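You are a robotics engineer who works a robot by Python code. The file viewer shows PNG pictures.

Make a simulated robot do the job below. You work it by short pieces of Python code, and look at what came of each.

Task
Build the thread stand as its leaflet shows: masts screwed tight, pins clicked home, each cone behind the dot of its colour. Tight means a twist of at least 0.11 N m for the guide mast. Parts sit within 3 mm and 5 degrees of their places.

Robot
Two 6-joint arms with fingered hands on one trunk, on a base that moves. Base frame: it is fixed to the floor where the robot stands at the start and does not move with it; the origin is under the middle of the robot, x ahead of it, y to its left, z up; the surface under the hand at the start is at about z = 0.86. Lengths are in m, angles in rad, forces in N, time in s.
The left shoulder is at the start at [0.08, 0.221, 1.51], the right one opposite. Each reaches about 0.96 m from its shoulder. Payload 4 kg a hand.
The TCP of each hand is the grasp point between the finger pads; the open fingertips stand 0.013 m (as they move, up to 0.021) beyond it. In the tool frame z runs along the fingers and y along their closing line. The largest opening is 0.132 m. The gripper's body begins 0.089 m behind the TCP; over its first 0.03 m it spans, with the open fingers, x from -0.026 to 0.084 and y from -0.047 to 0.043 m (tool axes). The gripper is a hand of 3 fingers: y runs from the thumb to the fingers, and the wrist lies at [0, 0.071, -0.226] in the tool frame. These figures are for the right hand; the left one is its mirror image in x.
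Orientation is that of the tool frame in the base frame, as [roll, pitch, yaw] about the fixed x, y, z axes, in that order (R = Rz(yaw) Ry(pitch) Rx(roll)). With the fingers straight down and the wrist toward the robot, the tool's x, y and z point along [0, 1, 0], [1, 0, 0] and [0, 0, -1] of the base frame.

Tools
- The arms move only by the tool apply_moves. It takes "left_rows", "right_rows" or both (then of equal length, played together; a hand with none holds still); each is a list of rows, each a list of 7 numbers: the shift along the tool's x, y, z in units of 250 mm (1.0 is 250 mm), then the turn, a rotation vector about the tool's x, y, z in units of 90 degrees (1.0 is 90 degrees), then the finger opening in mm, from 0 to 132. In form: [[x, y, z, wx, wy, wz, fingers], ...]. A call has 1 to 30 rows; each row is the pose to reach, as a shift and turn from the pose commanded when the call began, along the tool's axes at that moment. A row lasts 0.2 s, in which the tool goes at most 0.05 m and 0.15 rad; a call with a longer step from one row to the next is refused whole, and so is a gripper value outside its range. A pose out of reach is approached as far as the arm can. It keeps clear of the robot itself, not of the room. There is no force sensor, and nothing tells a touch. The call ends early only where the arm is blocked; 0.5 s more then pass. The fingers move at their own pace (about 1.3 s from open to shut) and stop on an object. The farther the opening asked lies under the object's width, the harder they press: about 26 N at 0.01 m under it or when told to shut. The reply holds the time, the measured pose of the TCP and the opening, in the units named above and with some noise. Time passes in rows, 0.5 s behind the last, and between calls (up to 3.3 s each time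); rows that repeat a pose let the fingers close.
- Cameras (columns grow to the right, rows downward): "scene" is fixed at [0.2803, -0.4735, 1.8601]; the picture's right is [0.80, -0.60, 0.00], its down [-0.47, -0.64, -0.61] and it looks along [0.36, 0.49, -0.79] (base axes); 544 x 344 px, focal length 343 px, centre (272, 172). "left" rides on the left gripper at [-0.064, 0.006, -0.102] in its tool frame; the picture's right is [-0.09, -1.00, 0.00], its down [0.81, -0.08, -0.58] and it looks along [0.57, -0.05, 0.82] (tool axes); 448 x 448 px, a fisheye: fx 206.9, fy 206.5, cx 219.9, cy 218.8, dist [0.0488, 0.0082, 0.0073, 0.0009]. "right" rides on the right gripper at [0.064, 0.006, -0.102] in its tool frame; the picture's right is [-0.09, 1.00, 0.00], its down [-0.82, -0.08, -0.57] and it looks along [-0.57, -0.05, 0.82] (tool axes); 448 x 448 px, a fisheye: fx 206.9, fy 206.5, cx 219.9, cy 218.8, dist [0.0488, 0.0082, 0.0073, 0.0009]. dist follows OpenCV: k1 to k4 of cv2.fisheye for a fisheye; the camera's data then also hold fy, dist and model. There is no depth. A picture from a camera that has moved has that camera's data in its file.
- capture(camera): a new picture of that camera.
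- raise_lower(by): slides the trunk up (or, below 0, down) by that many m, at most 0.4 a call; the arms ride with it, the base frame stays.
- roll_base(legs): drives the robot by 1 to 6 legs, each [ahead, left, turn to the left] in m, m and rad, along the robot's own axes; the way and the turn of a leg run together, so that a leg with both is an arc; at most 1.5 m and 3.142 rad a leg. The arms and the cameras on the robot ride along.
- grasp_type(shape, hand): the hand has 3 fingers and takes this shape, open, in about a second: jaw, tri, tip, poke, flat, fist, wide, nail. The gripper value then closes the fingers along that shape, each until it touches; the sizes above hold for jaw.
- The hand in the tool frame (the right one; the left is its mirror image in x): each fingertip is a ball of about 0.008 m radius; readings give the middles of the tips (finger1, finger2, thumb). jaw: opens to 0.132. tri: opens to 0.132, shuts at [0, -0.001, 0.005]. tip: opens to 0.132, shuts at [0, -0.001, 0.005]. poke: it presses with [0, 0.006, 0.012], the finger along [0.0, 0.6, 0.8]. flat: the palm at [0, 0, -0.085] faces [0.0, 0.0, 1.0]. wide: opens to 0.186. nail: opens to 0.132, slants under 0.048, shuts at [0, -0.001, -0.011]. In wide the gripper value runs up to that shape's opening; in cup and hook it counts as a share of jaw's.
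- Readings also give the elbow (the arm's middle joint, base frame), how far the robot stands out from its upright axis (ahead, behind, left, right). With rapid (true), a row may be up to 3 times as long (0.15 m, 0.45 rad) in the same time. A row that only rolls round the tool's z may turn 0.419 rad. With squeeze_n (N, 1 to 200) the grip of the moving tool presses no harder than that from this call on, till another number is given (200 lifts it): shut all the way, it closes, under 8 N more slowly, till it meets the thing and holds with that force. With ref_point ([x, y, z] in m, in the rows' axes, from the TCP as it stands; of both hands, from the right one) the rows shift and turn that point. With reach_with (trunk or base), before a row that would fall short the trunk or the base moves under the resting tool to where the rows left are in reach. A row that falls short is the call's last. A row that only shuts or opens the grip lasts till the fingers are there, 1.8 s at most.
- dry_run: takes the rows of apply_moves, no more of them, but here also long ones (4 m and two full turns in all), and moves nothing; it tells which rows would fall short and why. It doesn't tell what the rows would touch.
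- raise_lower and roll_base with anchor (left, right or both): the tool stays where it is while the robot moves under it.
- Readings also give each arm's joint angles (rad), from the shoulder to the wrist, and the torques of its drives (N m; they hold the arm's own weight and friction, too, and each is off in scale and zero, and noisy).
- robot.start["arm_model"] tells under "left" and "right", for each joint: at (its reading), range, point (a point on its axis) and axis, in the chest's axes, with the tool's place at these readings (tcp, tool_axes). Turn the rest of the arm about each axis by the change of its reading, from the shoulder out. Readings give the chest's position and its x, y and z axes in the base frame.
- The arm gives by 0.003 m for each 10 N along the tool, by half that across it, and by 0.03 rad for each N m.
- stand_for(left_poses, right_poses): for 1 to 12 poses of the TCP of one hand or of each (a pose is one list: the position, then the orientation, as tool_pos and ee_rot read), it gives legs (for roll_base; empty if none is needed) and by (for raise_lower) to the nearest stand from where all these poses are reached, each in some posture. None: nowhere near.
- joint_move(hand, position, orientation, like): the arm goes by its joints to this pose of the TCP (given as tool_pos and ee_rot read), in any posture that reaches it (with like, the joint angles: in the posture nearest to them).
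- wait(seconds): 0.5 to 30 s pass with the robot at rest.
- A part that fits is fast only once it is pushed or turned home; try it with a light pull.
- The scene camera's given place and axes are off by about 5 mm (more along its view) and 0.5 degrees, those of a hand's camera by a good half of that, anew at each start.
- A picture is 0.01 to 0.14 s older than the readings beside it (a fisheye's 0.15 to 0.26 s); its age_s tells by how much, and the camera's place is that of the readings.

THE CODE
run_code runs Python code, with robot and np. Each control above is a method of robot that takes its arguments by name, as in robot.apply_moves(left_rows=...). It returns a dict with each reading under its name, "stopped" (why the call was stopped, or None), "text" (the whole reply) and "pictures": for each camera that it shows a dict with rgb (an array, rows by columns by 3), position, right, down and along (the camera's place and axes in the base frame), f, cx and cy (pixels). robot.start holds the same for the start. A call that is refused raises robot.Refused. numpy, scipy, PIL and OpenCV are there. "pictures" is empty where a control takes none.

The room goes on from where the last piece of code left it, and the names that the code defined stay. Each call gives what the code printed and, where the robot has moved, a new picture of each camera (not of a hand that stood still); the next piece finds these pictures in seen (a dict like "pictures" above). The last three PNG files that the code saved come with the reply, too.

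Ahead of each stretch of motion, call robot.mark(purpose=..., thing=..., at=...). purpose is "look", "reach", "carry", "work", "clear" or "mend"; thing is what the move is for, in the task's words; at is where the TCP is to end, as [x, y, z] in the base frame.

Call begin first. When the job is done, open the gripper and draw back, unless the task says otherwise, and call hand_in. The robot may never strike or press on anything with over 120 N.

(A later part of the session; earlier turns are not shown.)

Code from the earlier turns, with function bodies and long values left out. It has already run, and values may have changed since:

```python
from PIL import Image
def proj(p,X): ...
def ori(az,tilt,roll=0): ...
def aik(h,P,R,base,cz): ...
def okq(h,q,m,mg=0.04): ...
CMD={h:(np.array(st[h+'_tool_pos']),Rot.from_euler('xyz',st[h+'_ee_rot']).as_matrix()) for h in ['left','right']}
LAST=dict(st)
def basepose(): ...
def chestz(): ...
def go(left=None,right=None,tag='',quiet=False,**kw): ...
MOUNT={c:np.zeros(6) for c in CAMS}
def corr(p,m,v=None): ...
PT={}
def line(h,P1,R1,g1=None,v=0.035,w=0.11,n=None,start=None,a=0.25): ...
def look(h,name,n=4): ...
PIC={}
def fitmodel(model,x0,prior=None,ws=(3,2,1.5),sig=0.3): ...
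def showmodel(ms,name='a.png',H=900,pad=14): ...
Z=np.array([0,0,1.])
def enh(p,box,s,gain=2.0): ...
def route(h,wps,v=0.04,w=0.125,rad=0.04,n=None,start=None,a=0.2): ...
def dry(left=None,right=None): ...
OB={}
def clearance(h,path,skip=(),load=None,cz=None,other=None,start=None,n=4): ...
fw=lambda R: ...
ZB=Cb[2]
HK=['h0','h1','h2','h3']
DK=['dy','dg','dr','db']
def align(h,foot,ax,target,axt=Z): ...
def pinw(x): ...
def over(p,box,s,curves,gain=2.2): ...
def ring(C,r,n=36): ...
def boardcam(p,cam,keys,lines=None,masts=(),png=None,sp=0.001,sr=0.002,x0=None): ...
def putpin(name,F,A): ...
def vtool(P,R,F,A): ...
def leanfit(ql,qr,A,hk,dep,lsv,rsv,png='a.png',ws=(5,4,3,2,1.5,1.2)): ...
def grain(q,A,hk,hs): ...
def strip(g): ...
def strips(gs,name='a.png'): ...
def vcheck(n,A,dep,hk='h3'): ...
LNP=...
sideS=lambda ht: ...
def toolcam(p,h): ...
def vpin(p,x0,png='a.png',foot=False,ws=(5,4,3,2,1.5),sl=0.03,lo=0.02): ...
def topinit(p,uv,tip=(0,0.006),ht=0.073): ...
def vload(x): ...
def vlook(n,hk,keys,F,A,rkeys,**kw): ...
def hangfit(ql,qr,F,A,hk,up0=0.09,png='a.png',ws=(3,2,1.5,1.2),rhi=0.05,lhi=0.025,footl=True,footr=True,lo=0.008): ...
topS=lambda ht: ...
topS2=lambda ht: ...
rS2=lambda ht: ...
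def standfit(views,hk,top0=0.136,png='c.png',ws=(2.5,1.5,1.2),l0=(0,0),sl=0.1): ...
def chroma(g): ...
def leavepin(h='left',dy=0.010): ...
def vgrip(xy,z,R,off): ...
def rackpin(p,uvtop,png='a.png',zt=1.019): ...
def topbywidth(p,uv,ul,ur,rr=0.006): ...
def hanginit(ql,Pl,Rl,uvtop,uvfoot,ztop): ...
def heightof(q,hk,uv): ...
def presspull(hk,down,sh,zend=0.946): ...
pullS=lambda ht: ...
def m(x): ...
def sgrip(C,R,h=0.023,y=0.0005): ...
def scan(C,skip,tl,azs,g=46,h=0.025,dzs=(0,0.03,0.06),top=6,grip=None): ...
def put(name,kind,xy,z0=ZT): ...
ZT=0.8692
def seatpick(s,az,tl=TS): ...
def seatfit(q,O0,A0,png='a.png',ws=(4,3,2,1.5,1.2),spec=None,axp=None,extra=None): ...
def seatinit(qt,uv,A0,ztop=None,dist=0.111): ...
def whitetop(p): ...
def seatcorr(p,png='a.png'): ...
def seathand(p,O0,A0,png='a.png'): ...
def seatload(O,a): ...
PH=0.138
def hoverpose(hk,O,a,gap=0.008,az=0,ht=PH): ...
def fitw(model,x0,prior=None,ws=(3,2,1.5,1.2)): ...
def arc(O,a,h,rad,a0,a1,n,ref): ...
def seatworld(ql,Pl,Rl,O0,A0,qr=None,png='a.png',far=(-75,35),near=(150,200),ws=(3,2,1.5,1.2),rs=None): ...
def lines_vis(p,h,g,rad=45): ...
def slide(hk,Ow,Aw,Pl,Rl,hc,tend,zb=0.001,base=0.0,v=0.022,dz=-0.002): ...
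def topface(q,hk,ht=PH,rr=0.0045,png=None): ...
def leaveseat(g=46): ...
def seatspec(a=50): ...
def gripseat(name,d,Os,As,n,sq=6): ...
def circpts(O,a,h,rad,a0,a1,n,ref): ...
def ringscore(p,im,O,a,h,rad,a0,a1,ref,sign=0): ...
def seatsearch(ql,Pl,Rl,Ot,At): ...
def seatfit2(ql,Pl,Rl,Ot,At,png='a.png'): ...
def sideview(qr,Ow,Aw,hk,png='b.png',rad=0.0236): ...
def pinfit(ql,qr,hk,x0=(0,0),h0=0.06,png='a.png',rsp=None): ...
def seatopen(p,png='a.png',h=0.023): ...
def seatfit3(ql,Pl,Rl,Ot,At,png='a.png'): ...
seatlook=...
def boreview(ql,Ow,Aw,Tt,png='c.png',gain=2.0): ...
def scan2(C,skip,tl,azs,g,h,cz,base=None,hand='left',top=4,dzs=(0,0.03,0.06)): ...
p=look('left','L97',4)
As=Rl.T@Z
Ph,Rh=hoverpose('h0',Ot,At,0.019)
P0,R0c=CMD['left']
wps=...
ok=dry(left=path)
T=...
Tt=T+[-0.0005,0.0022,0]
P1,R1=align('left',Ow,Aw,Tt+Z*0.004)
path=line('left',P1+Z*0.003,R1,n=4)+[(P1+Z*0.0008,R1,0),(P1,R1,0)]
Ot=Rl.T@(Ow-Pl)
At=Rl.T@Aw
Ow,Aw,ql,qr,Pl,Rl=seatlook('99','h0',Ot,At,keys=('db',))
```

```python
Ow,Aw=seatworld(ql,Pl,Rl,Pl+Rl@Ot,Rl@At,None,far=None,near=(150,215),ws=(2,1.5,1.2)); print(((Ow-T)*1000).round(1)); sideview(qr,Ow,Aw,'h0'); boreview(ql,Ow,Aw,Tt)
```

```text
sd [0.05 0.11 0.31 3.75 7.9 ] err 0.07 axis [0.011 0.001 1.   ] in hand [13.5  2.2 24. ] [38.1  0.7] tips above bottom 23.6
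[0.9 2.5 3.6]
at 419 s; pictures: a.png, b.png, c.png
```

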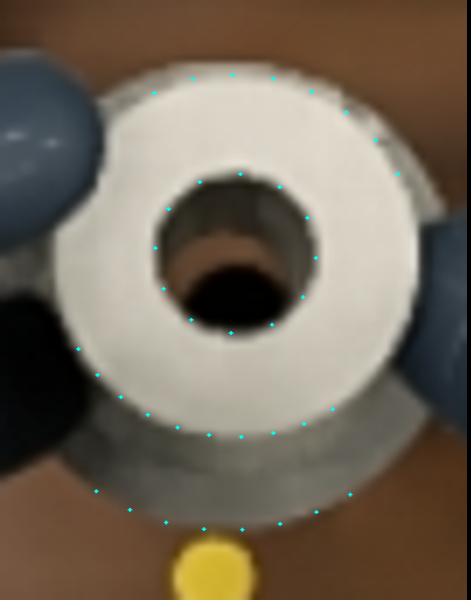

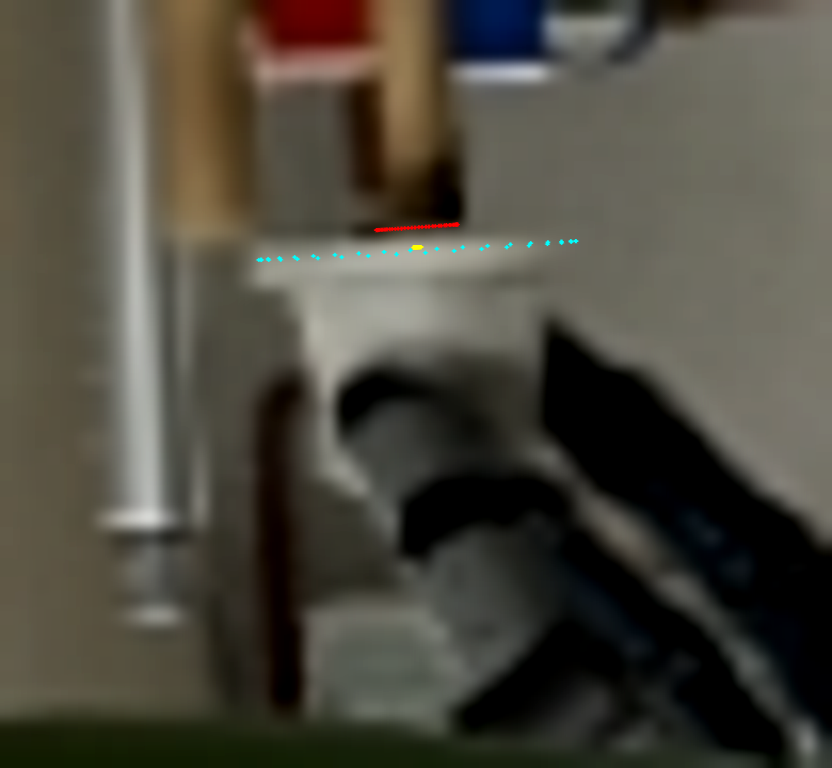

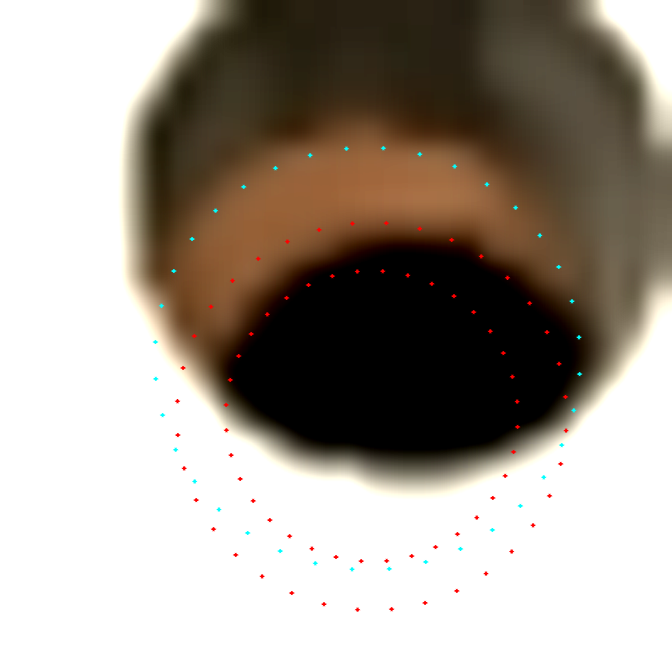

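```python
P0,R0c=CMD['left']; P1=P0+[-0.0015,-0.0011,0]
go(left=[(P1,R0c,0),(P1-Z*0.001,R0c,0)]+[(P1-Z*d,R0c,0) for d in (0.003,0.006,0.010,0.014,0.016)],tag='seatD on')
Ot=Rl.T@(Ow-Pl); At=Rl.T@Aw
Lp=look('left','L100',6); Rp=look('right','R100',4)
ql,Pl,Rl=boardcam(Lp,'left',['dy','db'],lines_vis(Lp,'left',24)); qr,Pr,Rr=boardcam(Rp,'right',[k for k in DK],LNP)
Ow,Aw=seatworld(ql,Pl,Rl,Pl+Rl@Ot,Rl@At,None,far=None,near=(150,215),ws=(3,2,1.5,1.2)); print(((Ow-T)*1000).round(1)); sideview(qr,Ow,Aw,'h0')
```

```text
left meas [ 0.5805 -0.099   1.037 ] err mm [2.6 2.9 0.1] rot err mrad [1.3 2.6 0.4] grip 0.0231 q [-0.98  0.32  0.    2.05 -0.04 -1.46  2.29] tq [-0.45, 18.76, -1.0, 5.92, -0.35, 0.72, -0.38]
t 421.2 chest [0.1282, 0.0987, 1.3406]
L100 tcp [ 0.5822 -0.1001  1.035 ] off cmd mm [ 4.3  1.8 -1.9] mrad [1.1 1.7 2.3] | reading-cam [-1.7  1.1  2. ]
R100 tcp [ 0.4709 -0.5011  0.9539] off cmd mm [ 0.9 -1.1  2.9] mrad [-6.4 -2.1  3.9] | reading-cam [ 0.  -1.3 -0.2]
d [-0.3  1.6 -1.  -2.1  0.7  1.8] err 0.13 tcp-cmd [ 2.4  1.9 -1. ] mrad [0.4 3.7 0.4]
d [ 0.4 -0.9 -1.  -0.6  0.7 -1. ] err 0.09 tcp-cmd [-0.  -2.1  2.7] mrad [-6.  -2.8  5. ]
sd [0.05 0.11 0.31 3.61 7.61] err 0.09 axis [-0.028 -0.019  0.999] in hand [13.   2.2 24.7] [35.9 -0.5] tips above bottom 24.0
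[ -0.8   1.9 -12.4]
at 421 s; pictures: scene, left, a.png, b.png
```

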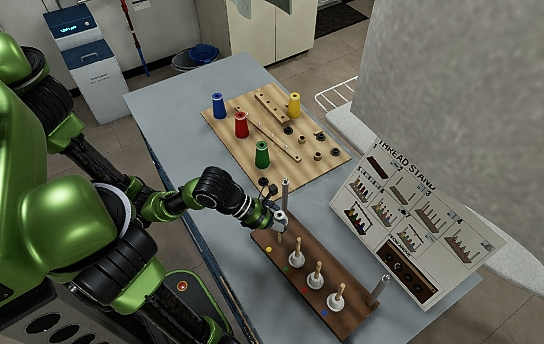

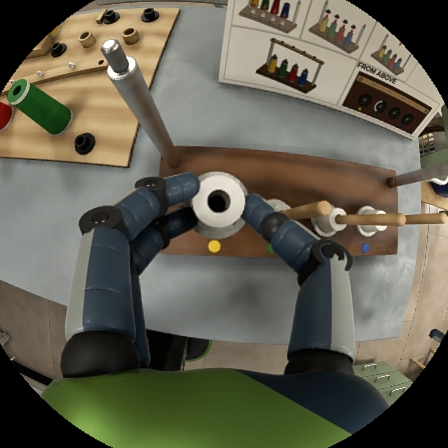

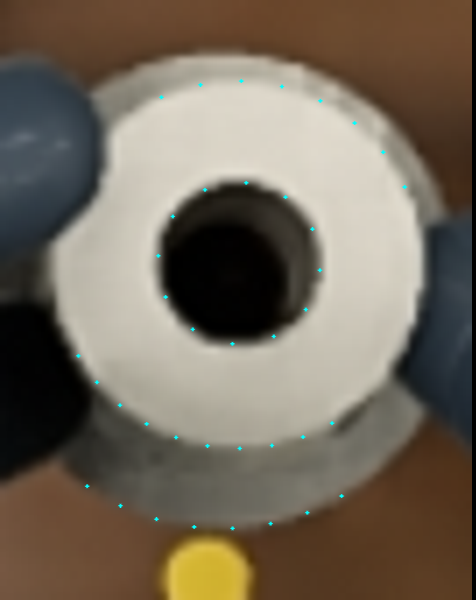

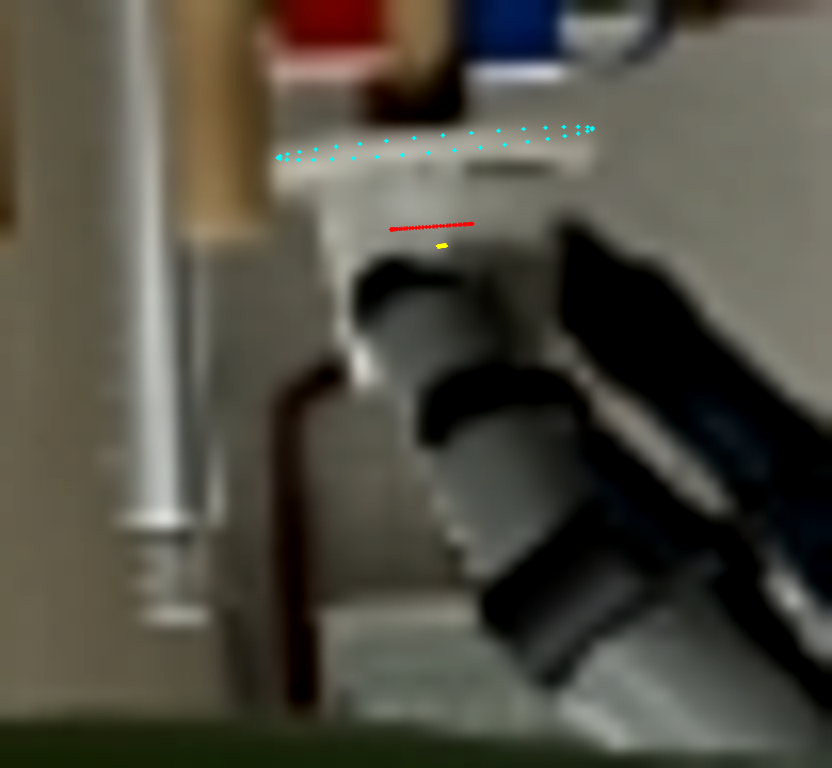

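```python
robot.mark(purpose='carry',thing='fourth seat down its pin',at=[float(PT['h0'][0]),float(PT['h0'][1]),float(ZB+0.029)])
path=slide('h0',Ow,Aw,Pl,Rl,0.024,46,zb=-0.002,dz=-0.001,v=0.018)
clearance('left',[(p_,r_,24) for p_,r_,g_ in path]); 
if dry(left=path):
    go(left=path,tag='seatD down')
    Lp=look('left','L101',4); Rp=look('right','R101',4)
    qr,Pr,Rr=boardcam(Rp,'right',['db','dr'],LNP); ql,Pl,Rl=boardcam(Lp,'left',['dg','dy'],lines_vis(Lp,'left',24))
    cur=[(ring(PT[k]+Z*PH,0.006),(255,0,0)) for k in HK]+[(ring(PT['h0'],0.0236),(0,255,255))]
    Image.fromarray(over(qr,(168,205,278,345),7,cur,1.2)).save('b.png')
```

```text
left gaps mm [('p3', 3, 6), ('board', 7, 8), ('seat1', 19, 8), ('p2', 28, 2)]
left rows 9 bad 0 max step [0.0174 0.0384]
['every row is in reach']
left meas [ 0.5804 -0.1009  0.9115] err mm [1.5 2.4 1.9] rot err mrad [-1.2 -0.3  5.1] grip 0.0228 q [-1.03  0.11  0.    1.86 -0.19 -0.98  2.33] tq [-2.11, 10.4, -0.85, 4.51, 0.27, -0.16, 0.02]
t 423.4 chest [0.1292, 0.0983, 1.3397]
L101 tcp [ 0.5819 -0.1029  0.9109] off cmd mm [3.  0.5 1.2] mrad [-1.2 -0.8  3.4] | reading-cam [-1.5  2.   0.6]
R101 tcp [ 0.4707 -0.5008  0.9542] off cmd mm [ 0.7 -0.8  3.2] mrad [-6.7 -2.5  4. ] | reading-cam [-0.1 -1.4 -0.3]
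d [ 0.4 -1.  -0.6 -0.8  0.  -0.5] err 0.07 tcp-cmd [-0.1 -1.5  2.7] mrad [-6.2 -3.2  4.2]
d [-1.3  1.  -0.2 -0.5 -0.5  0.8] err 0.07 tcp-cmd [1.8 1.8 1.1] mrad [-0.6 -0.2  2.7]
at 423 s; pictures: scene, left, b.png
```

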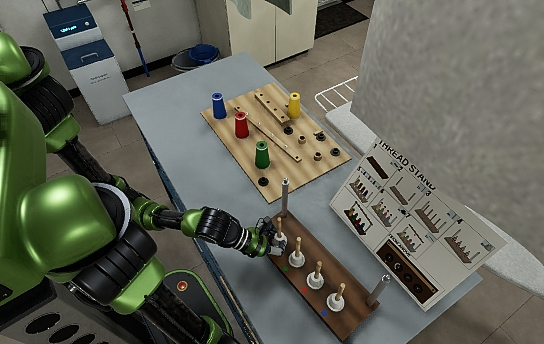

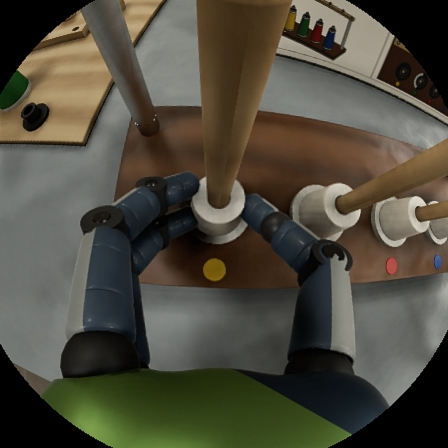

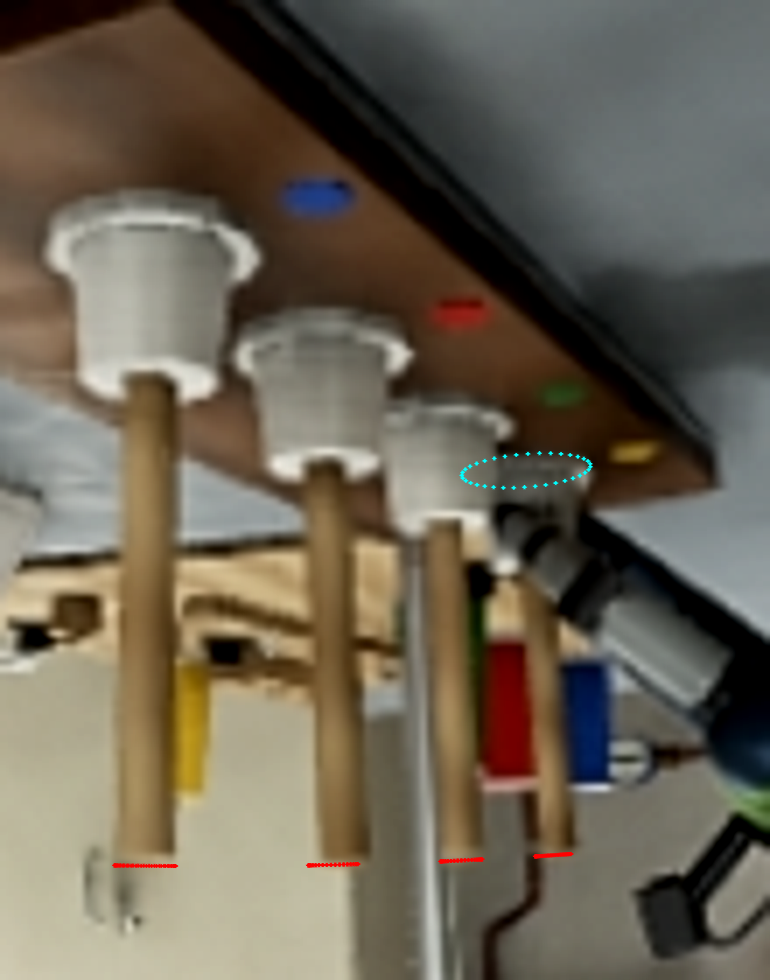

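```python
put('seat0','seat',PT['h0'],ZB)
for nm in ('green','red','blue','yellow'):
    C=np.r_[PT[nm][:2],ZT]
    for tl in (20,30): print(nm,tl,scan2(C,(nm,),tl,range(-20,60,10),66,0.085,chestz(),top=8,dzs=(0,0.06,0.16)))
for hk in HK:
    for tl in (20,30):
        o=[]
        for z in (1.135,0.975):
            q_,m_,e_=aik('left',np.r_[PT[hk][:2],z],ori(0,tl),basepose(),chestz()); o.append((okq('left',q_,m_),round(m_*1000),q_[5].round(2),q_[6].round(2)))
        print(hk,tl,o)
print([k for k in PIC][-60:])
```

```text
green 20 50:table 65 q7=2.6 m=245 | 40:table 65 q7=2.5 m=252 | 30:table 65 q7=2.3 m=255 | 20:table 64 q7=2.2 m=254
green 30 50:table 67 q7=2.6 m=250 | 40:table 66 q7=2.4 m=262 | 30:table 65 q7=2.3 m=271 | 20:table 65 q7=2.1 m=275 | 10:table 64 q7=1.9 m=274 | 0:table 63 q7=1.7 m=268
red 20 30:table 64 q7=2.0 m=241 | 40:table 64 q7=2.2 m=245 | 50:table 63 q7=2.3 m=245
red 30 20:table 64 q7=1.8 m=261 | 30:table 64 q7=1.9 m=266 | 40:table 63 q7=2.1 m=266 | 50:table 63 q7=2.3 m=261
blue 20 40:red 67 q7=1.9 m=222 | 50:bar 66 q7=2.1 m=228
blue 30 50:red 64 q7=2.0 m=251 | 40:red 60 q7=1.8 m=248 | 30:red 59 q7=1.7 m=241
yellow 20 10:rack 54 q7=1.4 m=8 | 20:rack 53 q7=1.6 m=17 | 30:rack 52 q7=1.9 m=23 | 50:rack 52 q7=2.3 m=24 | 40:rack 52 q7=2.1 m=26
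yellow 30 -10:rack 57 q7=1.0 m=12 | 0:rack 54 q7=1.2 m=27 | 10:rack 52 q7=1.4 m=39 | 20:rack 51 q7=1.6 m=46 | 30:rack 50 q7=1.8 m=49 | 40:rack 50 q7=2.1 m=48 | 50:rack 50 q7=2.3 m=41
h0 20 [(True, 259, np.float64(-1.88), np.float64(2.47)), (True, 235, np.float64(-1.5), np.float64(2.38))]
h0 30 [(True, 281, np.float64(-1.79), np.float64(2.36)), (True, 250, np.float64(-1.39), np.float64(2.33))]
h1 20 [(True, 194, np.float64(-1.73), np.float64(2.49)), (True, 172, np.float64(-1.39), np.float64(2.44))]
h1 30 [(True, 213, np.float64(-1.65), np.float64(2.4)), (True, 186, np.float64(-1.29), np.float64(2.4))]
h2 20 [(True, 125, np.float64(-1.56), np.float64(2.52)), (True, 106, np.float64(-1.25), np.float64(2.48))]
h2 30 [(True, 142, np.float64(-1.49), np.float64(2.45)), (True, 118, np.float64(-1.16), np.float64(2.46))]
h3 20 [(True, 54, np.float64(-1.34), np.float64(2.54)), (True, 36, np.float64(-1.03), np.float64(2.52))]
h3 30 [(True, 69, np.float64(-1.29), np.float64(2.5)), (True, 48, np.float64(-0.97), np.float64(2.54))]
['L68', 'R68', 'L69', 'L70', 'R70', 'L71', 'R71', 'L72', 'L73', 'R73', 'L74', 'R74', 'L75', 'R75', 'L76', 'R76', 'L77', 'L78', 'R78', 'L79', 'R79', 'L80', 'R80', 'L81', 'R81', 'L82', 'R82', 'L83', 'R83', 'L84', 'L85', 'R85', 'L86', 'R86', 'L87', 'R87', 'L88', 'R88', 'L89', 'R89', 'L90', 'R90', 'L91', 'L92', 'L93', 'R93', 'L94', 'R94', 'L95', 'R95', 'L96', 'L97', 'L98', 'R98', 'L99', 'R99', 'L100', 'R100', 'L101', 'R101']
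at 423 s; pictures: none, as the robot has not moved
```

```python
HC=0.085; TC=30
def conepick(nm,az,tl=TC): R_=ori(az,tl); return sgrip(np.r_[PT[nm][:2],ZT],R_,HC)-np.array([2.0,2.0,-2.0])/1000,R_
P0,R0c=CMD['left']; f=fw(R0c); P1=P0-Z*0.001
lv=[(P1,R0c,0),(P1,R0c,38)]
lv2=[(P1+Z*0.004,R0c,44),(P1+Z*0.018-f*0.002,R0c,46),(P1+Z*0.045-f*0.006,R0c,46)]
PG,RG=conepick('green',10)
wps=[(np.array([0.572,-0.098,1.065]),ori(0,40),48),(np.array([0.575,0.03,1.07]),ori(5,34),60),(np.array([0.66,0.15,1.06]),ori(10,31),66),(PG+[-0.008,-0.002,0.065],RG,66),(PG+Z*0.012,RG,66)]
r2=lv2+route('left',wps,start=lv2[-1],v=0.04,rad=0.025)+[(PG+Z*0.003,RG,66),(PG,RG,66)]
print(len(r2)); c=clearance('left',r2,skip=('seat0',),n=7,start=lv[-1]); ok=dry(left=r2)
if c>0.003 and ok:
    robot.mark(purpose='clear',thing='seat on its pin',at=[0.572,-0.098,1.065]); go(left=lv,tag='seat0 set',quiet=True)
    robot.mark(purpose='reach',thing='green cone',at=[float(v) for v in PG]); go(left=r2,tag='to green')
    p=look('left','L102',6); Image.fromarray(p['rgb']).resize((1120,1120),Image.BICUBIC).save('a.png')
```

```text
21
left gaps mm [('board', 8, 0), ('p3', 11, 0), ('green', 11, 20), ('seat1', 12, 0), ('p2', 21, 0), ('table', 30, 0), ('mast1', 53, 7)]
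left rows 21 bad 0 max step [0.0382 0.0406]
['every row is in reach']
left meas [0.7314 0.1905 0.9596] err mm [ 2.3  3.1 -0.5] rot err mrad [ 3.3  4.2 -1.7] grip 0.0648 q [-0.19  0.2   0.    2.03  0.48 -1.51  1.9 ] tq [-1.71, 16.4, -0.86, 6.33, -0.07, 0.65, -0.35]
t 429.4 chest [0.1318, 0.0989, 1.3406]
L102 tcp [0.732  0.1898 0.9584] off cmd mm [ 2.9  2.4 -1.7] mrad [ 3.6  3.4 -0.6] | reading-cam [-0.6  0.7  1.2]
at 429 s; pictures: scene, left, a.png
```

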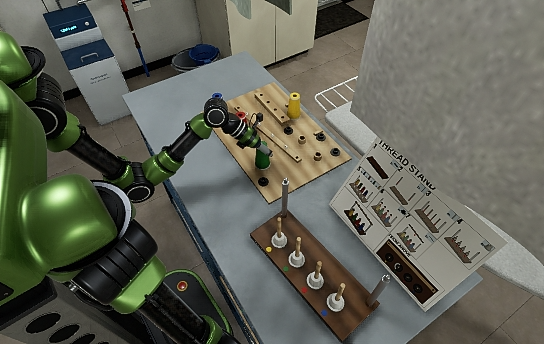

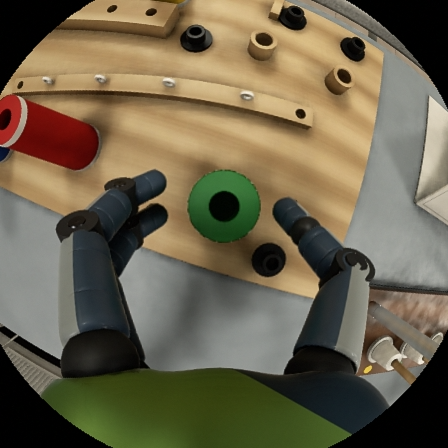

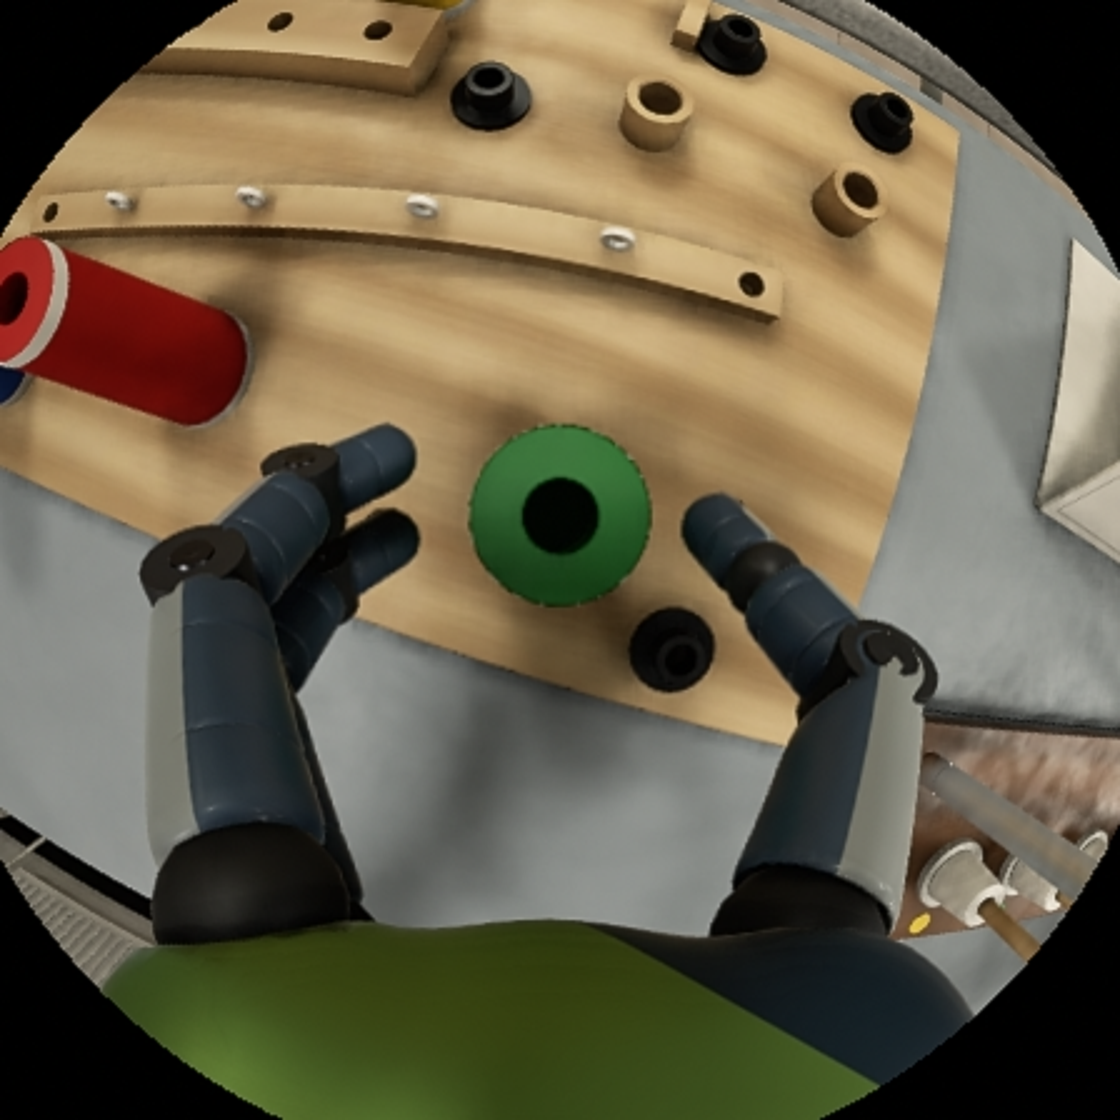

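```python
HCN=0.105
def coneopen(p,nm,png='a.png',fitr=False):
    P,R=p['tcp']; q=corr(p,MOUNT['left'],np.zeros(6))
    def m(x): return [(q,np.r_[x[:2],ZT+HCN],Z,[('c',0,x[2],0,345,24),('c',0,x[3],0,330,12)])]
    x,sd,e=fitmodel(m,np.r_[PT[nm][:2],0.019,0.008],ws=(6,4,2,1.5)); showmodel(m(x),png,H=500,pad=10)
    want=P+R@np.array([0,0.0005,0.0045]); d=np.r_[x[:2],ZT+HC]-want
    print('centre',x[:2].round(4),'radii',(x[2:]*1000).round(2),'shift needed',(d*1000).round(1),round(e,2)); return d,x
d,xc=coneopen(p,'green')
Image.fromarray(enh(p['rgb'][0:100,160:380]) if False else np.array(Image.fromarray((255*(p['rgb'][0:70,170:380]/255.)**0.55).astype(np.uint8)).resize((1260,420),Image.BICUBIC))).save('b.png')
```

```text
centre [0.7344 0.1894] radii [18.89  7.93] shift needed [ 0.3 -1.3 -0.3] 0.16
at 429 s; pictures: a.png, b.png
```

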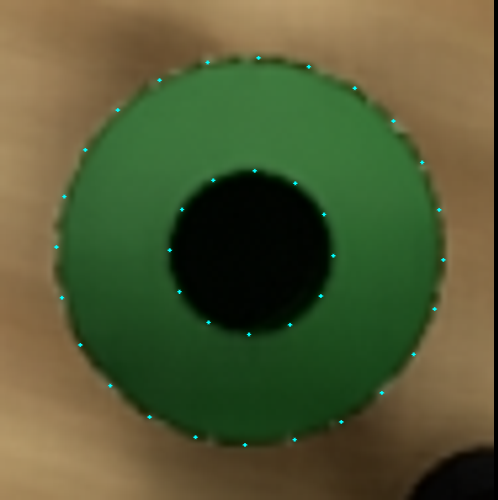

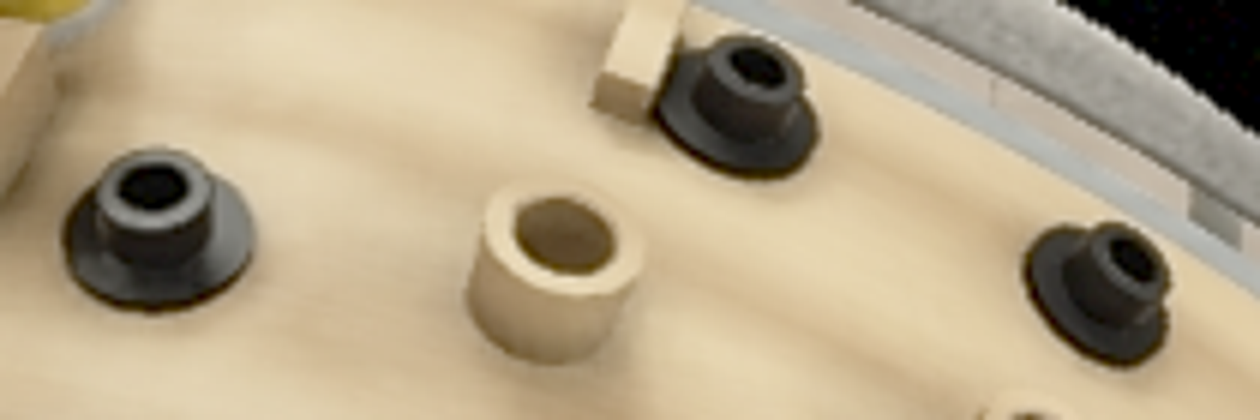

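```python
P0,R0c=CMD['left']; P1=P0+[0.0003,-0.0013,0]
go(left=[(P1,R0c,48),(P1,R0c,0)],tag='grip green',squeeze_n=12); print(LAST['left_fingertips'])
p=look('left','L103',4); d,xc=coneopen(p,'green')
def coneload(O,a):
    return (np.array([np.r_[O+a*h_,0.028-0.009*h_/0.105] for h_ in (0.028,0.05,0.07,0.086)]+[np.r_[O+a*0.003+0.025*(np.cos(t)*np.cross(a,[0,1,0])+np.sin(t)*np.array([0,1,0])),0.003] for t in np.linspace(0,6.28,20)]+[np.r_[O+a*0.003+0.012*(np.cos(t)*np.cross(a,[0,1,0])+np.sin(t)*np.array([0,1,0])),0.003] for t in np.linspace(0,6.28,8)]+[np.r_[O+a*0.003,0.003]]),36)
Pl,Rl=p['tcp']; At=Rl.T@Z; Ot=Rl.T@(np.r_[xc[:2],ZT]-Pl); print((Ot*1000).round(1),At.round(3))
Ph,Rh=hoverpose('h1',Ot,At,0.016); Ph=Ph+[0,0.002,0]; print(Ph)
P0,R0c=CMD['left']; OB.pop('green')
wps=[(P0+[0,0,0.04],R0c,0),(np.array([0.69,0.16,1.09]),ori(8,30),0),(np.array([0.60,0.06,1.135]),ori(4,30),0),(np.array([0.578,-0.05,1.14]),ori(1,30),0),(Ph+[-0.002,0.025,0.012],Rh,0),(Ph+Z*0.003,Rh,0)]
path=route('left',wps,v=0.032,rad=0.03)+[(Ph+Z*0.001,Rh,0),(Ph,Rh,0)]
print(len(path)); c=clearance('left',path,load=coneload(Ot,At),n=6); ok=dry(left=path)
```

```text
left meas [0.7315 0.1894 0.9595] err mm [ 2.1  3.3 -0.6] rot err mrad [ 3.3  4.2 -1.7] grip 0.0341 q [-0.2   0.2   0.    2.02  0.48 -1.5   1.9 ] tq [-1.1, 16.84, -0.68, 6.89, 0.06, 0.68, -0.36]
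t 431.2 chest [0.1321, 0.0989, 1.3405]
[[-0.0113, 0.0219, 0.0052], [0.0126, 0.0258, 0.0052], [0.0004, -0.0263, 0.0034]]
L103 tcp [0.7321 0.1877 0.958 ] off cmd mm [ 2.8  1.6 -2.1] mrad [ 2.8  2.9 -1.9] | reading-cam [-0.6  1.7  1.5]
centre [0.7332 0.1881] radii [19.13  8.08] shift needed [-1.  -0.4  0.1] 0.17
[43.2 -0.  77.6] [-0.498  0.003 -0.867]
[ 0.5849 -0.1791  1.1265]
22
left gaps mm [('table', 7, 0), ('p2', 17, 21), ('p3', 29, 16), ('capA', 30, 0), ('mast1', 33, 13), ('p1', 51, 21)]
left rows 22 bad 0 max step [0.031  0.0152]
['every row is in reach']
at 431 s; pictures: scene, left, a.png
```

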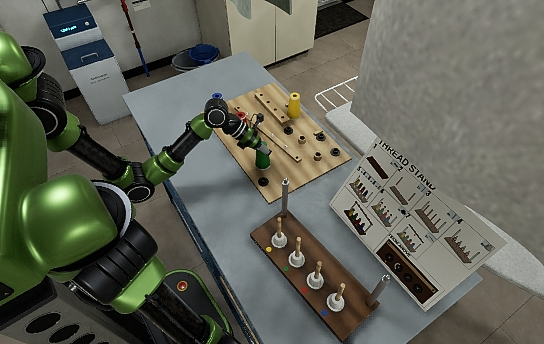

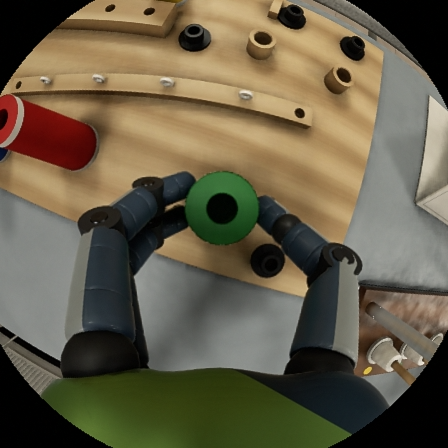

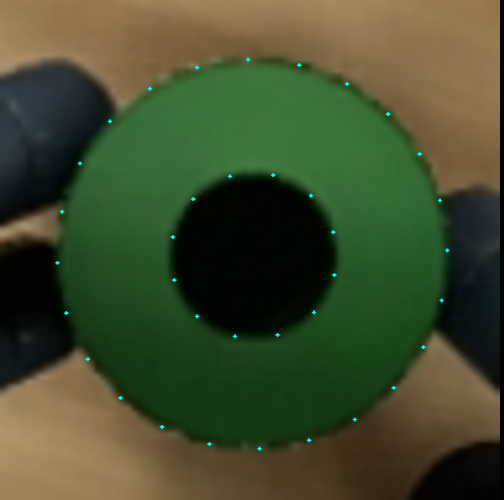

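```python
robot.mark(purpose='carry',thing='green cone',at=[float(v) for v in Ph])
go(left=path,tag='green to h1'); print(LAST['left_fingertips'])
Lp=look('left','L104',6); Rp=look('right','R104',4)
ql,Pl,Rl=boardcam(Lp,'left',[],lines_vis(Lp,'left',36)); qr,Pr,Rr=boardcam(Rp,'right',[k for k in DK],LNP)
Ow=Pl+Rl@Ot; Aw=Rl@At; X1=np.array([1.,0,0])
def coneviews(ql,qr,Ow,Aw,Tt):
    cur=[(ring(Tt,0.006),(255,0,0)),(circpts(Ow,Aw,0,0.028,0,350,36,X1),(0,255,255)),(circpts(Ow,Aw,0.105,0.019,0,350,36,X1),(0,255,255))]
    u=proj(qr,Ow+Aw*0.04)[0].round().astype(int); Image.fromarray(over(qr,(u[0]-36,u[1]-45,u[0]+36,min(u[1]+50,448)),9,cur,1.2)).save('b.png')
    u=proj(ql,Ow+Aw*0.105)[0].round().astype(int); Image.fromarray(over(ql,(u[0]-45,u[1]-45,u[0]+45,u[1]+45),9,cur+[(circpts(Ow,Aw,0.105,0.008,0,350,24,X1),(0,255,255)),(circpts(Ow,Aw,0.035,0.008,0,350,24,X1),(255,255,0))],1.5)).save('a.png')
T=PT['h1']+Z*PH; Tt=T+[0,0.0025,0]; coneviews(ql,qr,Ow,Aw,Tt); print(((Ow-T)*1000).round(1),Aw.round(3))
```

```text
left meas [ 0.5871 -0.176   1.1269] err mm [2.2 3.1 0.4] rot err mrad [1.6 3.2 6.4] grip 0.0341 q [-1.01  0.68  0.    1.82  0.01 -1.66  2.4 ] tq [-0.72, 26.57, -0.72, 5.47, -0.3, 0.77, -0.37]
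t 435.9 chest [0.1308, 0.0966, 1.3391]
[[-0.0113, 0.0219, 0.0052], [0.0126, 0.0258, 0.0052], [0.0009, -0.0263, 0.004]]
L104 tcp [ 0.5881 -0.1769  1.1251] off cmd mm [ 3.1  2.2 -1.5] mrad [0.5 2.1 4.7] | reading-cam [-1.   0.9  1.8]
R104 tcp [ 0.471 -0.501  0.954] off cmd mm [ 1. -1.  3.] mrad [-6.5 -2.   3.9] | reading-cam [-0.1 -1.3 -0.3]
d [-0.1  0.9  0.4 -1.5  0.  -0.6] err 0.08 tcp-cmd [ 2.   2.2 -1.7] mrad [0.4 3.7 5.2]
d [ 0.4 -1.1 -1.  -0.4  0.6 -0.8] err 0.08 tcp-cmd [-0.1 -2.1  2.6] mrad [-6.3 -2.6  4.8]
[-0.9  3.  15.3] [ 0.004 -0.     1.   ]
at 436 s; pictures: scene, left, b.png, a.png
```

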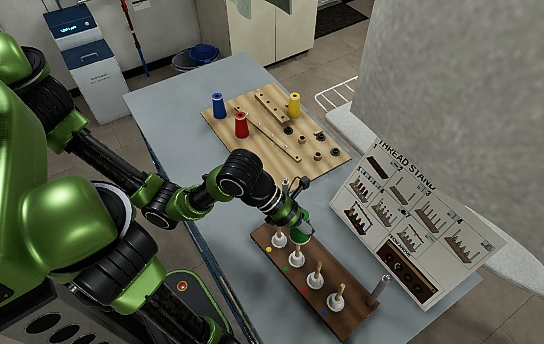

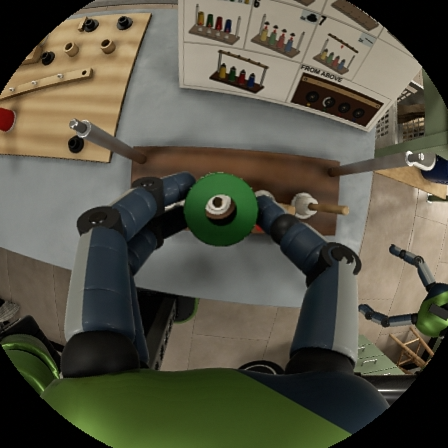

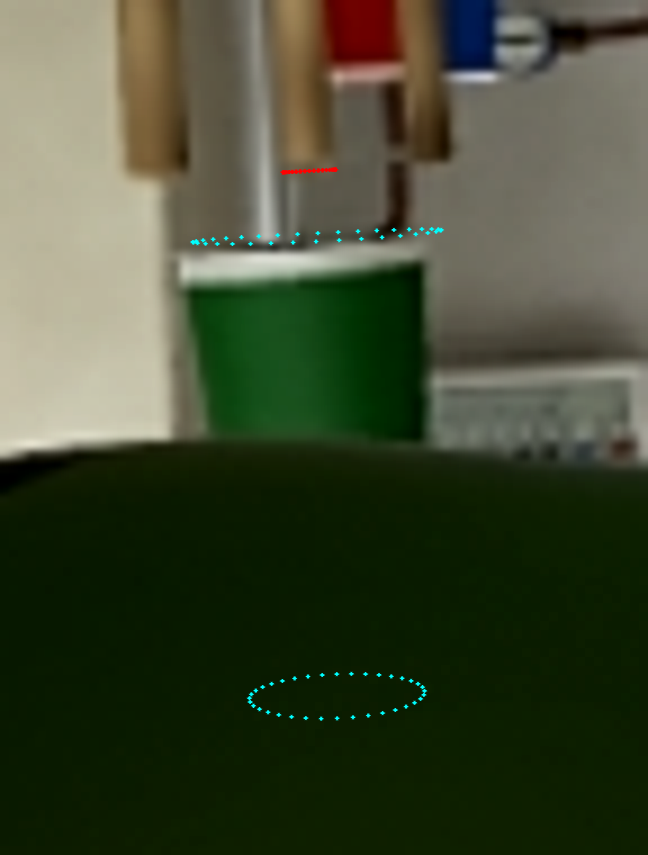

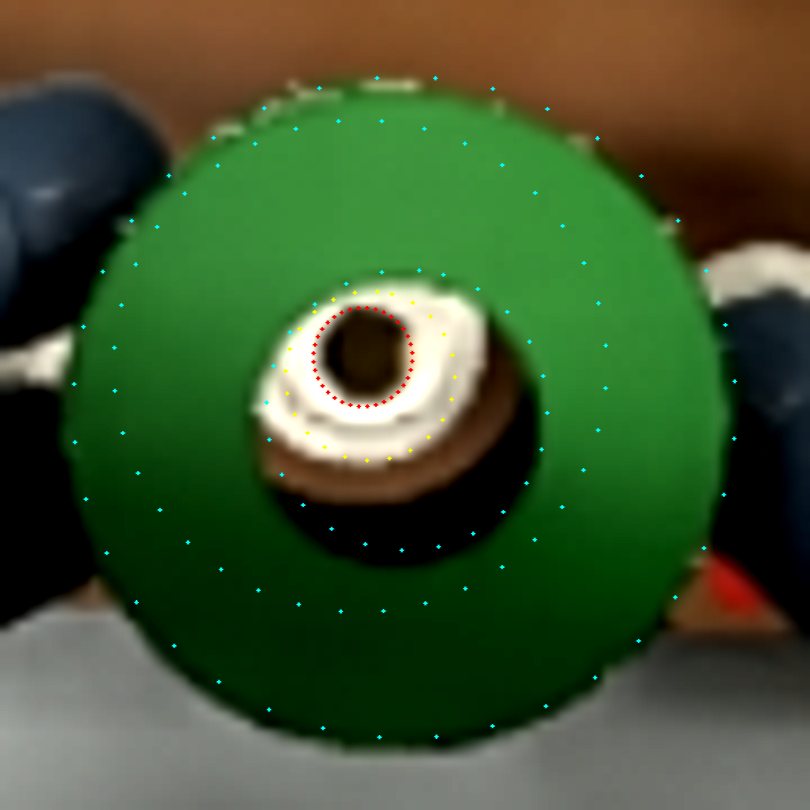

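```python
RI=0.019
def conefit(ql,qr,Pl,Rl,O0,A0,far=(130,260),png='a.png',ws=(4,3,2,1.5)):
    ref=Rl[:,2]
    def pose(x):
        a=np.r_[x[3:5],1.]; a/=np.linalg.norm(a); return x[:3]-a*HCN,a
    def m(x):
        O,a=pose(x); sp=arc(O,a,HCN,0.008,0,330,12,ref)+arc(O,a,HCN,0.019,-50,40,8,ref)+arc(O,a,HCN,0.019,125,235,10,ref)
        if far: sp+=arc(O,a,0,RI,*far,10,ref)
        o=[(ql,O,a,sp)]
        if qr is not None: o.append((qr,O,a,[('s',0.008,0.0273,0.03,0.0254,1,6),('s',0.008,0.0273,0.03,0.0254,-1,6)]))
        return o
    x,sd,e=fitmodel(m,np.r_[O0+A0*HCN,A0[:2]/A0[2]],ws=ws); O,a=pose(x); at=Rl.T@a; ot=Rl.T@(O-Pl)
    print('sd',(sd*1000).round(2),'err',round(e,2),'axis',a.round(3),'in hand',(ot*1000).round(1),np.degrees([np.arctan2(-at[0],-at[2]),np.arcsin(at[1])]).round(1),'tips above bottom',round((np.array([0,0,0.0045])-ot)@at*1000,1))
    if png: showmodel(m(x),png,H=500,pad=10)
    return O,a
A0=Aw+[-0.033,0,0]; A0/=np.linalg.norm(A0)
O2,A2=conefit(ql,qr,Pl,Rl,Ow+[0.003,0,0],A0,far=(120,220)); print(((O2-T)*1000).round(1))
```

```text
sd [0.05 0.06 0.26 1.25 2.71] err 0.17 axis [-0.038  0.006  0.999] in hand [39.5 -0.2 78.1] [27.5  0.5] tips above bottom 83.5
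[ 2.6  2.9 16.6]
at 436 s; pictures: a.png
```

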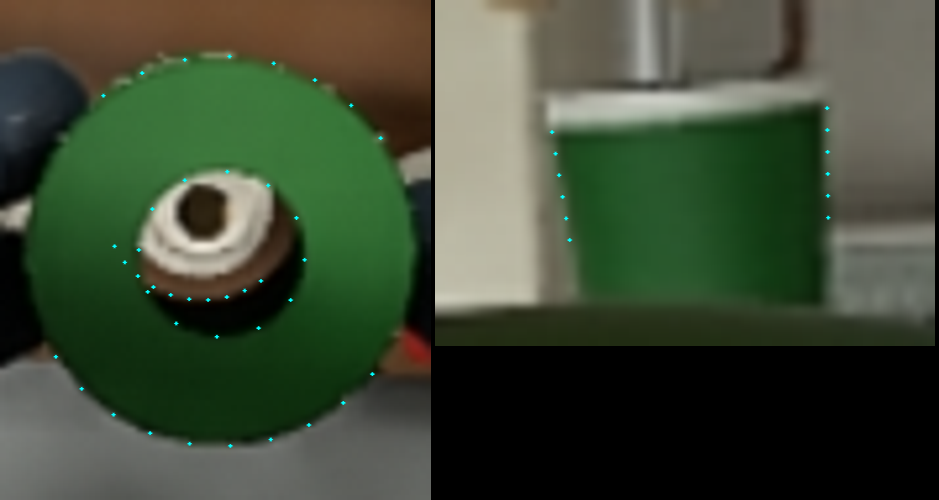

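```python
def conedown(hk,O,A,toff,zend=0.0065,v=0.02,mid=(0,0)):
    P0,R0c=CMD['left']; N=PT[hk]
    P1,R1=align('left',O,A,np.r_[N[:2]+np.array(toff)*0.6,ZB+PH-0.012]); P2,_=align('left',O,A,np.r_[N[:2]+np.array(toff)*0.4+mid,ZB+0.05]); P3,_=align('left',O,A,np.r_[N[:2]+mid,ZB+0.028]); P4,_=align('left',O,A,np.r_[N[:2],ZB+zend])
    return route('left',[(P1,R1,0),(P2,R1,0),(P3+Z*0.004,R1,0)],v=v,rad=0.008,a=0.15)+[(P3-Z*0.006,R1,0),(P4+Z*0.007,R1,0),(P4+Z*0.002,R1,0),(P4,R1,0)]
path=conedown('h1',O2,A2,(0,0.0025)); print([round((CMD['left'][0][2]-p_[0][2])*1000) for p_ in path])
clearance('left',[(p_,r_,36) for p_,r_,g_ in path])
if dry(left=path):
    robot.mark(purpose='carry',thing='green cone onto its seat',at=[float(v) for v in path[-1][0]])
    go(left=path,tag='green down'); print(LAST['left_fingertips'])
    Lp=look('left','L105',6); Rp=look('right','R105',4)
    qr,Pr,Rr=boardcam(Rp,'right',['db','dr','dg'],LNP)
    def standview(qr,png='b.png',cones=(),hb=0.005):
        cur=[(ring(PT[k]+Z*PH,0.006),(255,0,0)) for k in HK]
        for k in cones: cur+=[(ring(PT[k]+Z*hb,0.028),(0,255,255)),(ring(PT[k]+Z*(hb+HCN),0.019),(0,255,255))]
        Image.fromarray(over(qr,(168,205,278,345),7,cur,1.2)).save(png)
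    standview(qr,cones=['h1'])
```

```text
[12, 32, 51, 71, 91, 111, 122, 132, 141, 146, 148]
left gaps mm [('p2', 11, 6), ('p3', 19, 10), ('p1', 21, 8), ('seat1', 44, 10)]
left rows 11 bad 0 max step [0.0197 0.0215]
['every row is in reach']
left meas [ 0.5886 -0.18    0.9787] err mm [2.9 2.5 0.2] rot err mrad [-1.3  0.1  2.6] grip 0.0341 q [-1.    0.47  0.    1.69  0.04 -1.34  2.4 ] tq [-1.64, 23.41, -0.84, 6.83, -0.39, 0.71, -0.34]
t 438.4 chest [0.1307, 0.0968, 1.3392]
[[-0.0113, 0.0219, 0.0052], [0.0126, 0.0258, 0.0052], [0.0009, -0.0263, 0.004]]
L105 tcp [ 0.5893 -0.1799  0.9768] off cmd mm [ 3.6  2.6 -1.7] mrad [-2.1 -0.3  3. ] | reading-cam [-0.7 -0.1  1.9]
R105 tcp [ 0.471  -0.5011  0.954 ] off cmd mm [ 1.  -1.1  3. ] mrad [-6.5 -2.1  4. ] | reading-cam [-0.1 -1.3 -0.3]
d [ 0.6 -1.1 -0.8 -0.9  0.1 -0.5] err 0.06 tcp-cmd [-0.1 -2.   2.6] mrad [-5.8 -2.8  4.3]
at 438 s; pictures: scene, left, b.png
```

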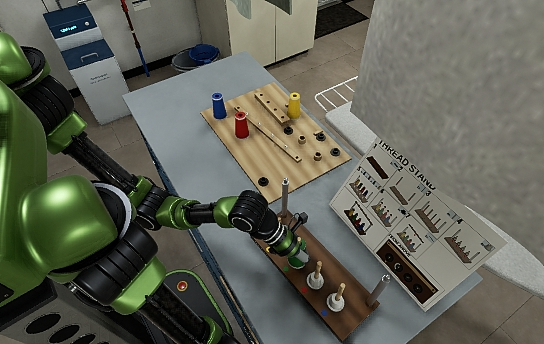

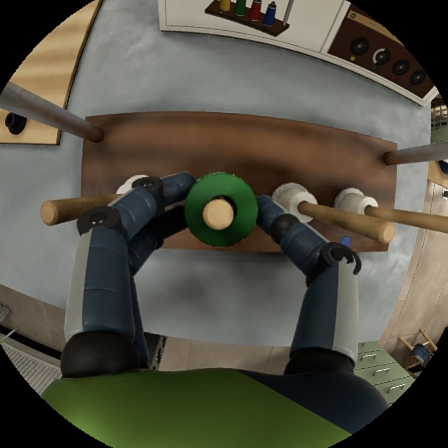

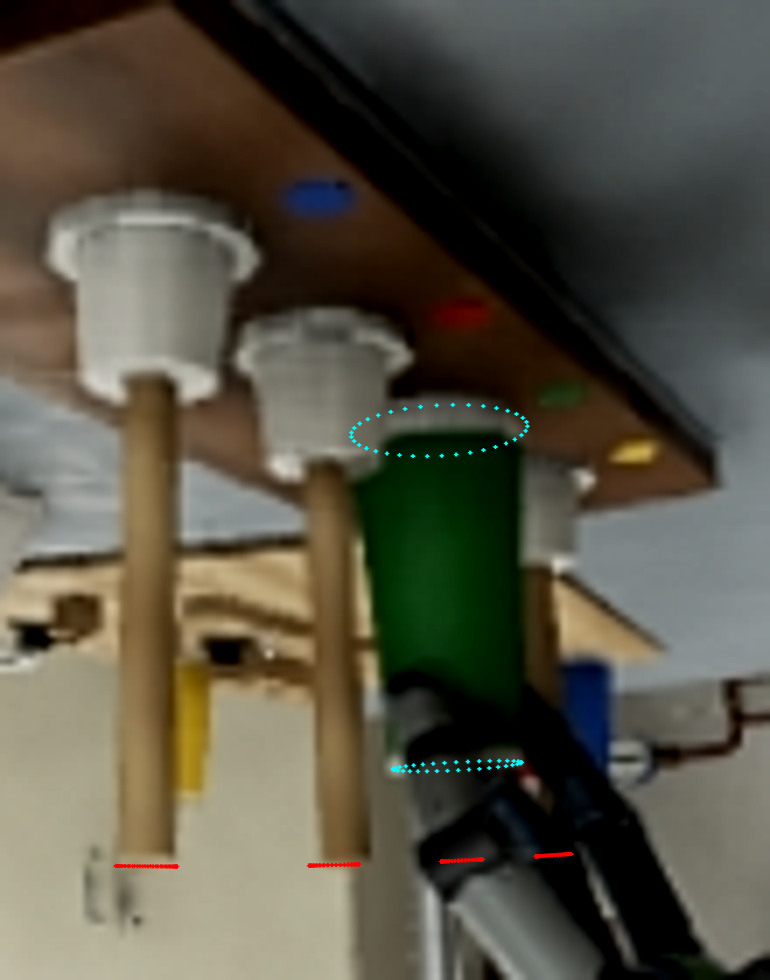

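```python
def leavecone(hk,dz=0.002):
    P0,R0c=CMD['left']; P1=P0-Z*dz
    return [(P1,R0c,0),(P1,R0c,50)],[(P1+Z*0.006,R0c,54),(P1+Z*0.028-fw(R0c)*0.002,R0c,56)]
put('cone1','cone',PT['h1'],ZB+0.005)
lv,lv2=leavecone('h1'); PG,RG=conepick('red',20)
wps=[(np.array([0.578,-0.172,1.07]),ori(0,30),56),(np.array([0.572,0.02,1.075]),ori(8,30),62),(np.array([0.68,0.24,1.06]),ori(16,30),66),(PG+[-0.008,-0.008,0.06],RG,66),(PG+Z*0.012,RG,66)]
r2=lv2+route('left',wps,start=lv2[-1],v=0.042,rad=0.025)+[(PG+Z*0.003,RG,66),(PG,RG,66)]
print(len(r2)); c=clearance('left',r2,skip=('cone1',),n=7,start=lv[-1]); ok=dry(left=r2)
if c>0.003 and ok:
    robot.mark(purpose='clear',thing='green cone on its seat',at=[0.578,-0.172,1.07]); go(left=lv,tag='green set',quiet=True)
    robot.mark(purpose='reach',thing='red cone',at=[float(v) for v in PG]); go(left=r2,tag='to red')
    p=look('left','L106',6); d,xc=coneopen(p,'red')
    Rp=look('right','R106',4); qr,Pr,Rr=boardcam(Rp,'right',DK,LNP); standview(qr,cones=['h1'])
```

```text
24
left gaps mm [('red', 12, 23), ('p1', 14, 0), ('p3', 15, 0), ('p2', 19, 0), ('seat1', 47, 0), ('mast1', 51, 7), ('seat0', 55, 0)]
left rows 24 bad 0 max step [0.0404 0.0294]
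['every row is in reach']
left meas [0.7566 0.3575 0.9597] err mm [ 2.4  0.9 -0.4] rot err mrad [-0.9  3.5 -3.3] grip 0.0645 q [ 0.16  0.23  0.    1.97  0.6  -1.57  1.76] tq [-1.61, 17.06, -0.74, 6.12, 0.06, 0.57, -0.35]
t 444.8 chest [0.1315, 0.0981, 1.34]
L106 tcp [0.7581 0.3574 0.9598] off cmd mm [ 3.9  0.8 -0.3] mrad [-2.1  3.1 -0.8] | reading-cam [-1.5  0.1 -0.1]
centre [0.7595 0.3585] radii [19.06  8.03] shift needed [-0.6 -0.1 -1.7] 0.11
R106 tcp [ 0.4709 -0.501   0.954 ] off cmd mm [ 0.9 -1.   3. ] mrad [-6.5 -2.2  4. ] | reading-cam [-0.1 -1.3 -0.2]
d [ 0.3 -1.  -0.9 -0.7  0.8 -0.9] err 0.08 tcp-cmd [ 0.  -2.   2.7] mrad [-6.  -2.8  5.1]
at 445 s; pictures: scene, left, a.png, b.png
```

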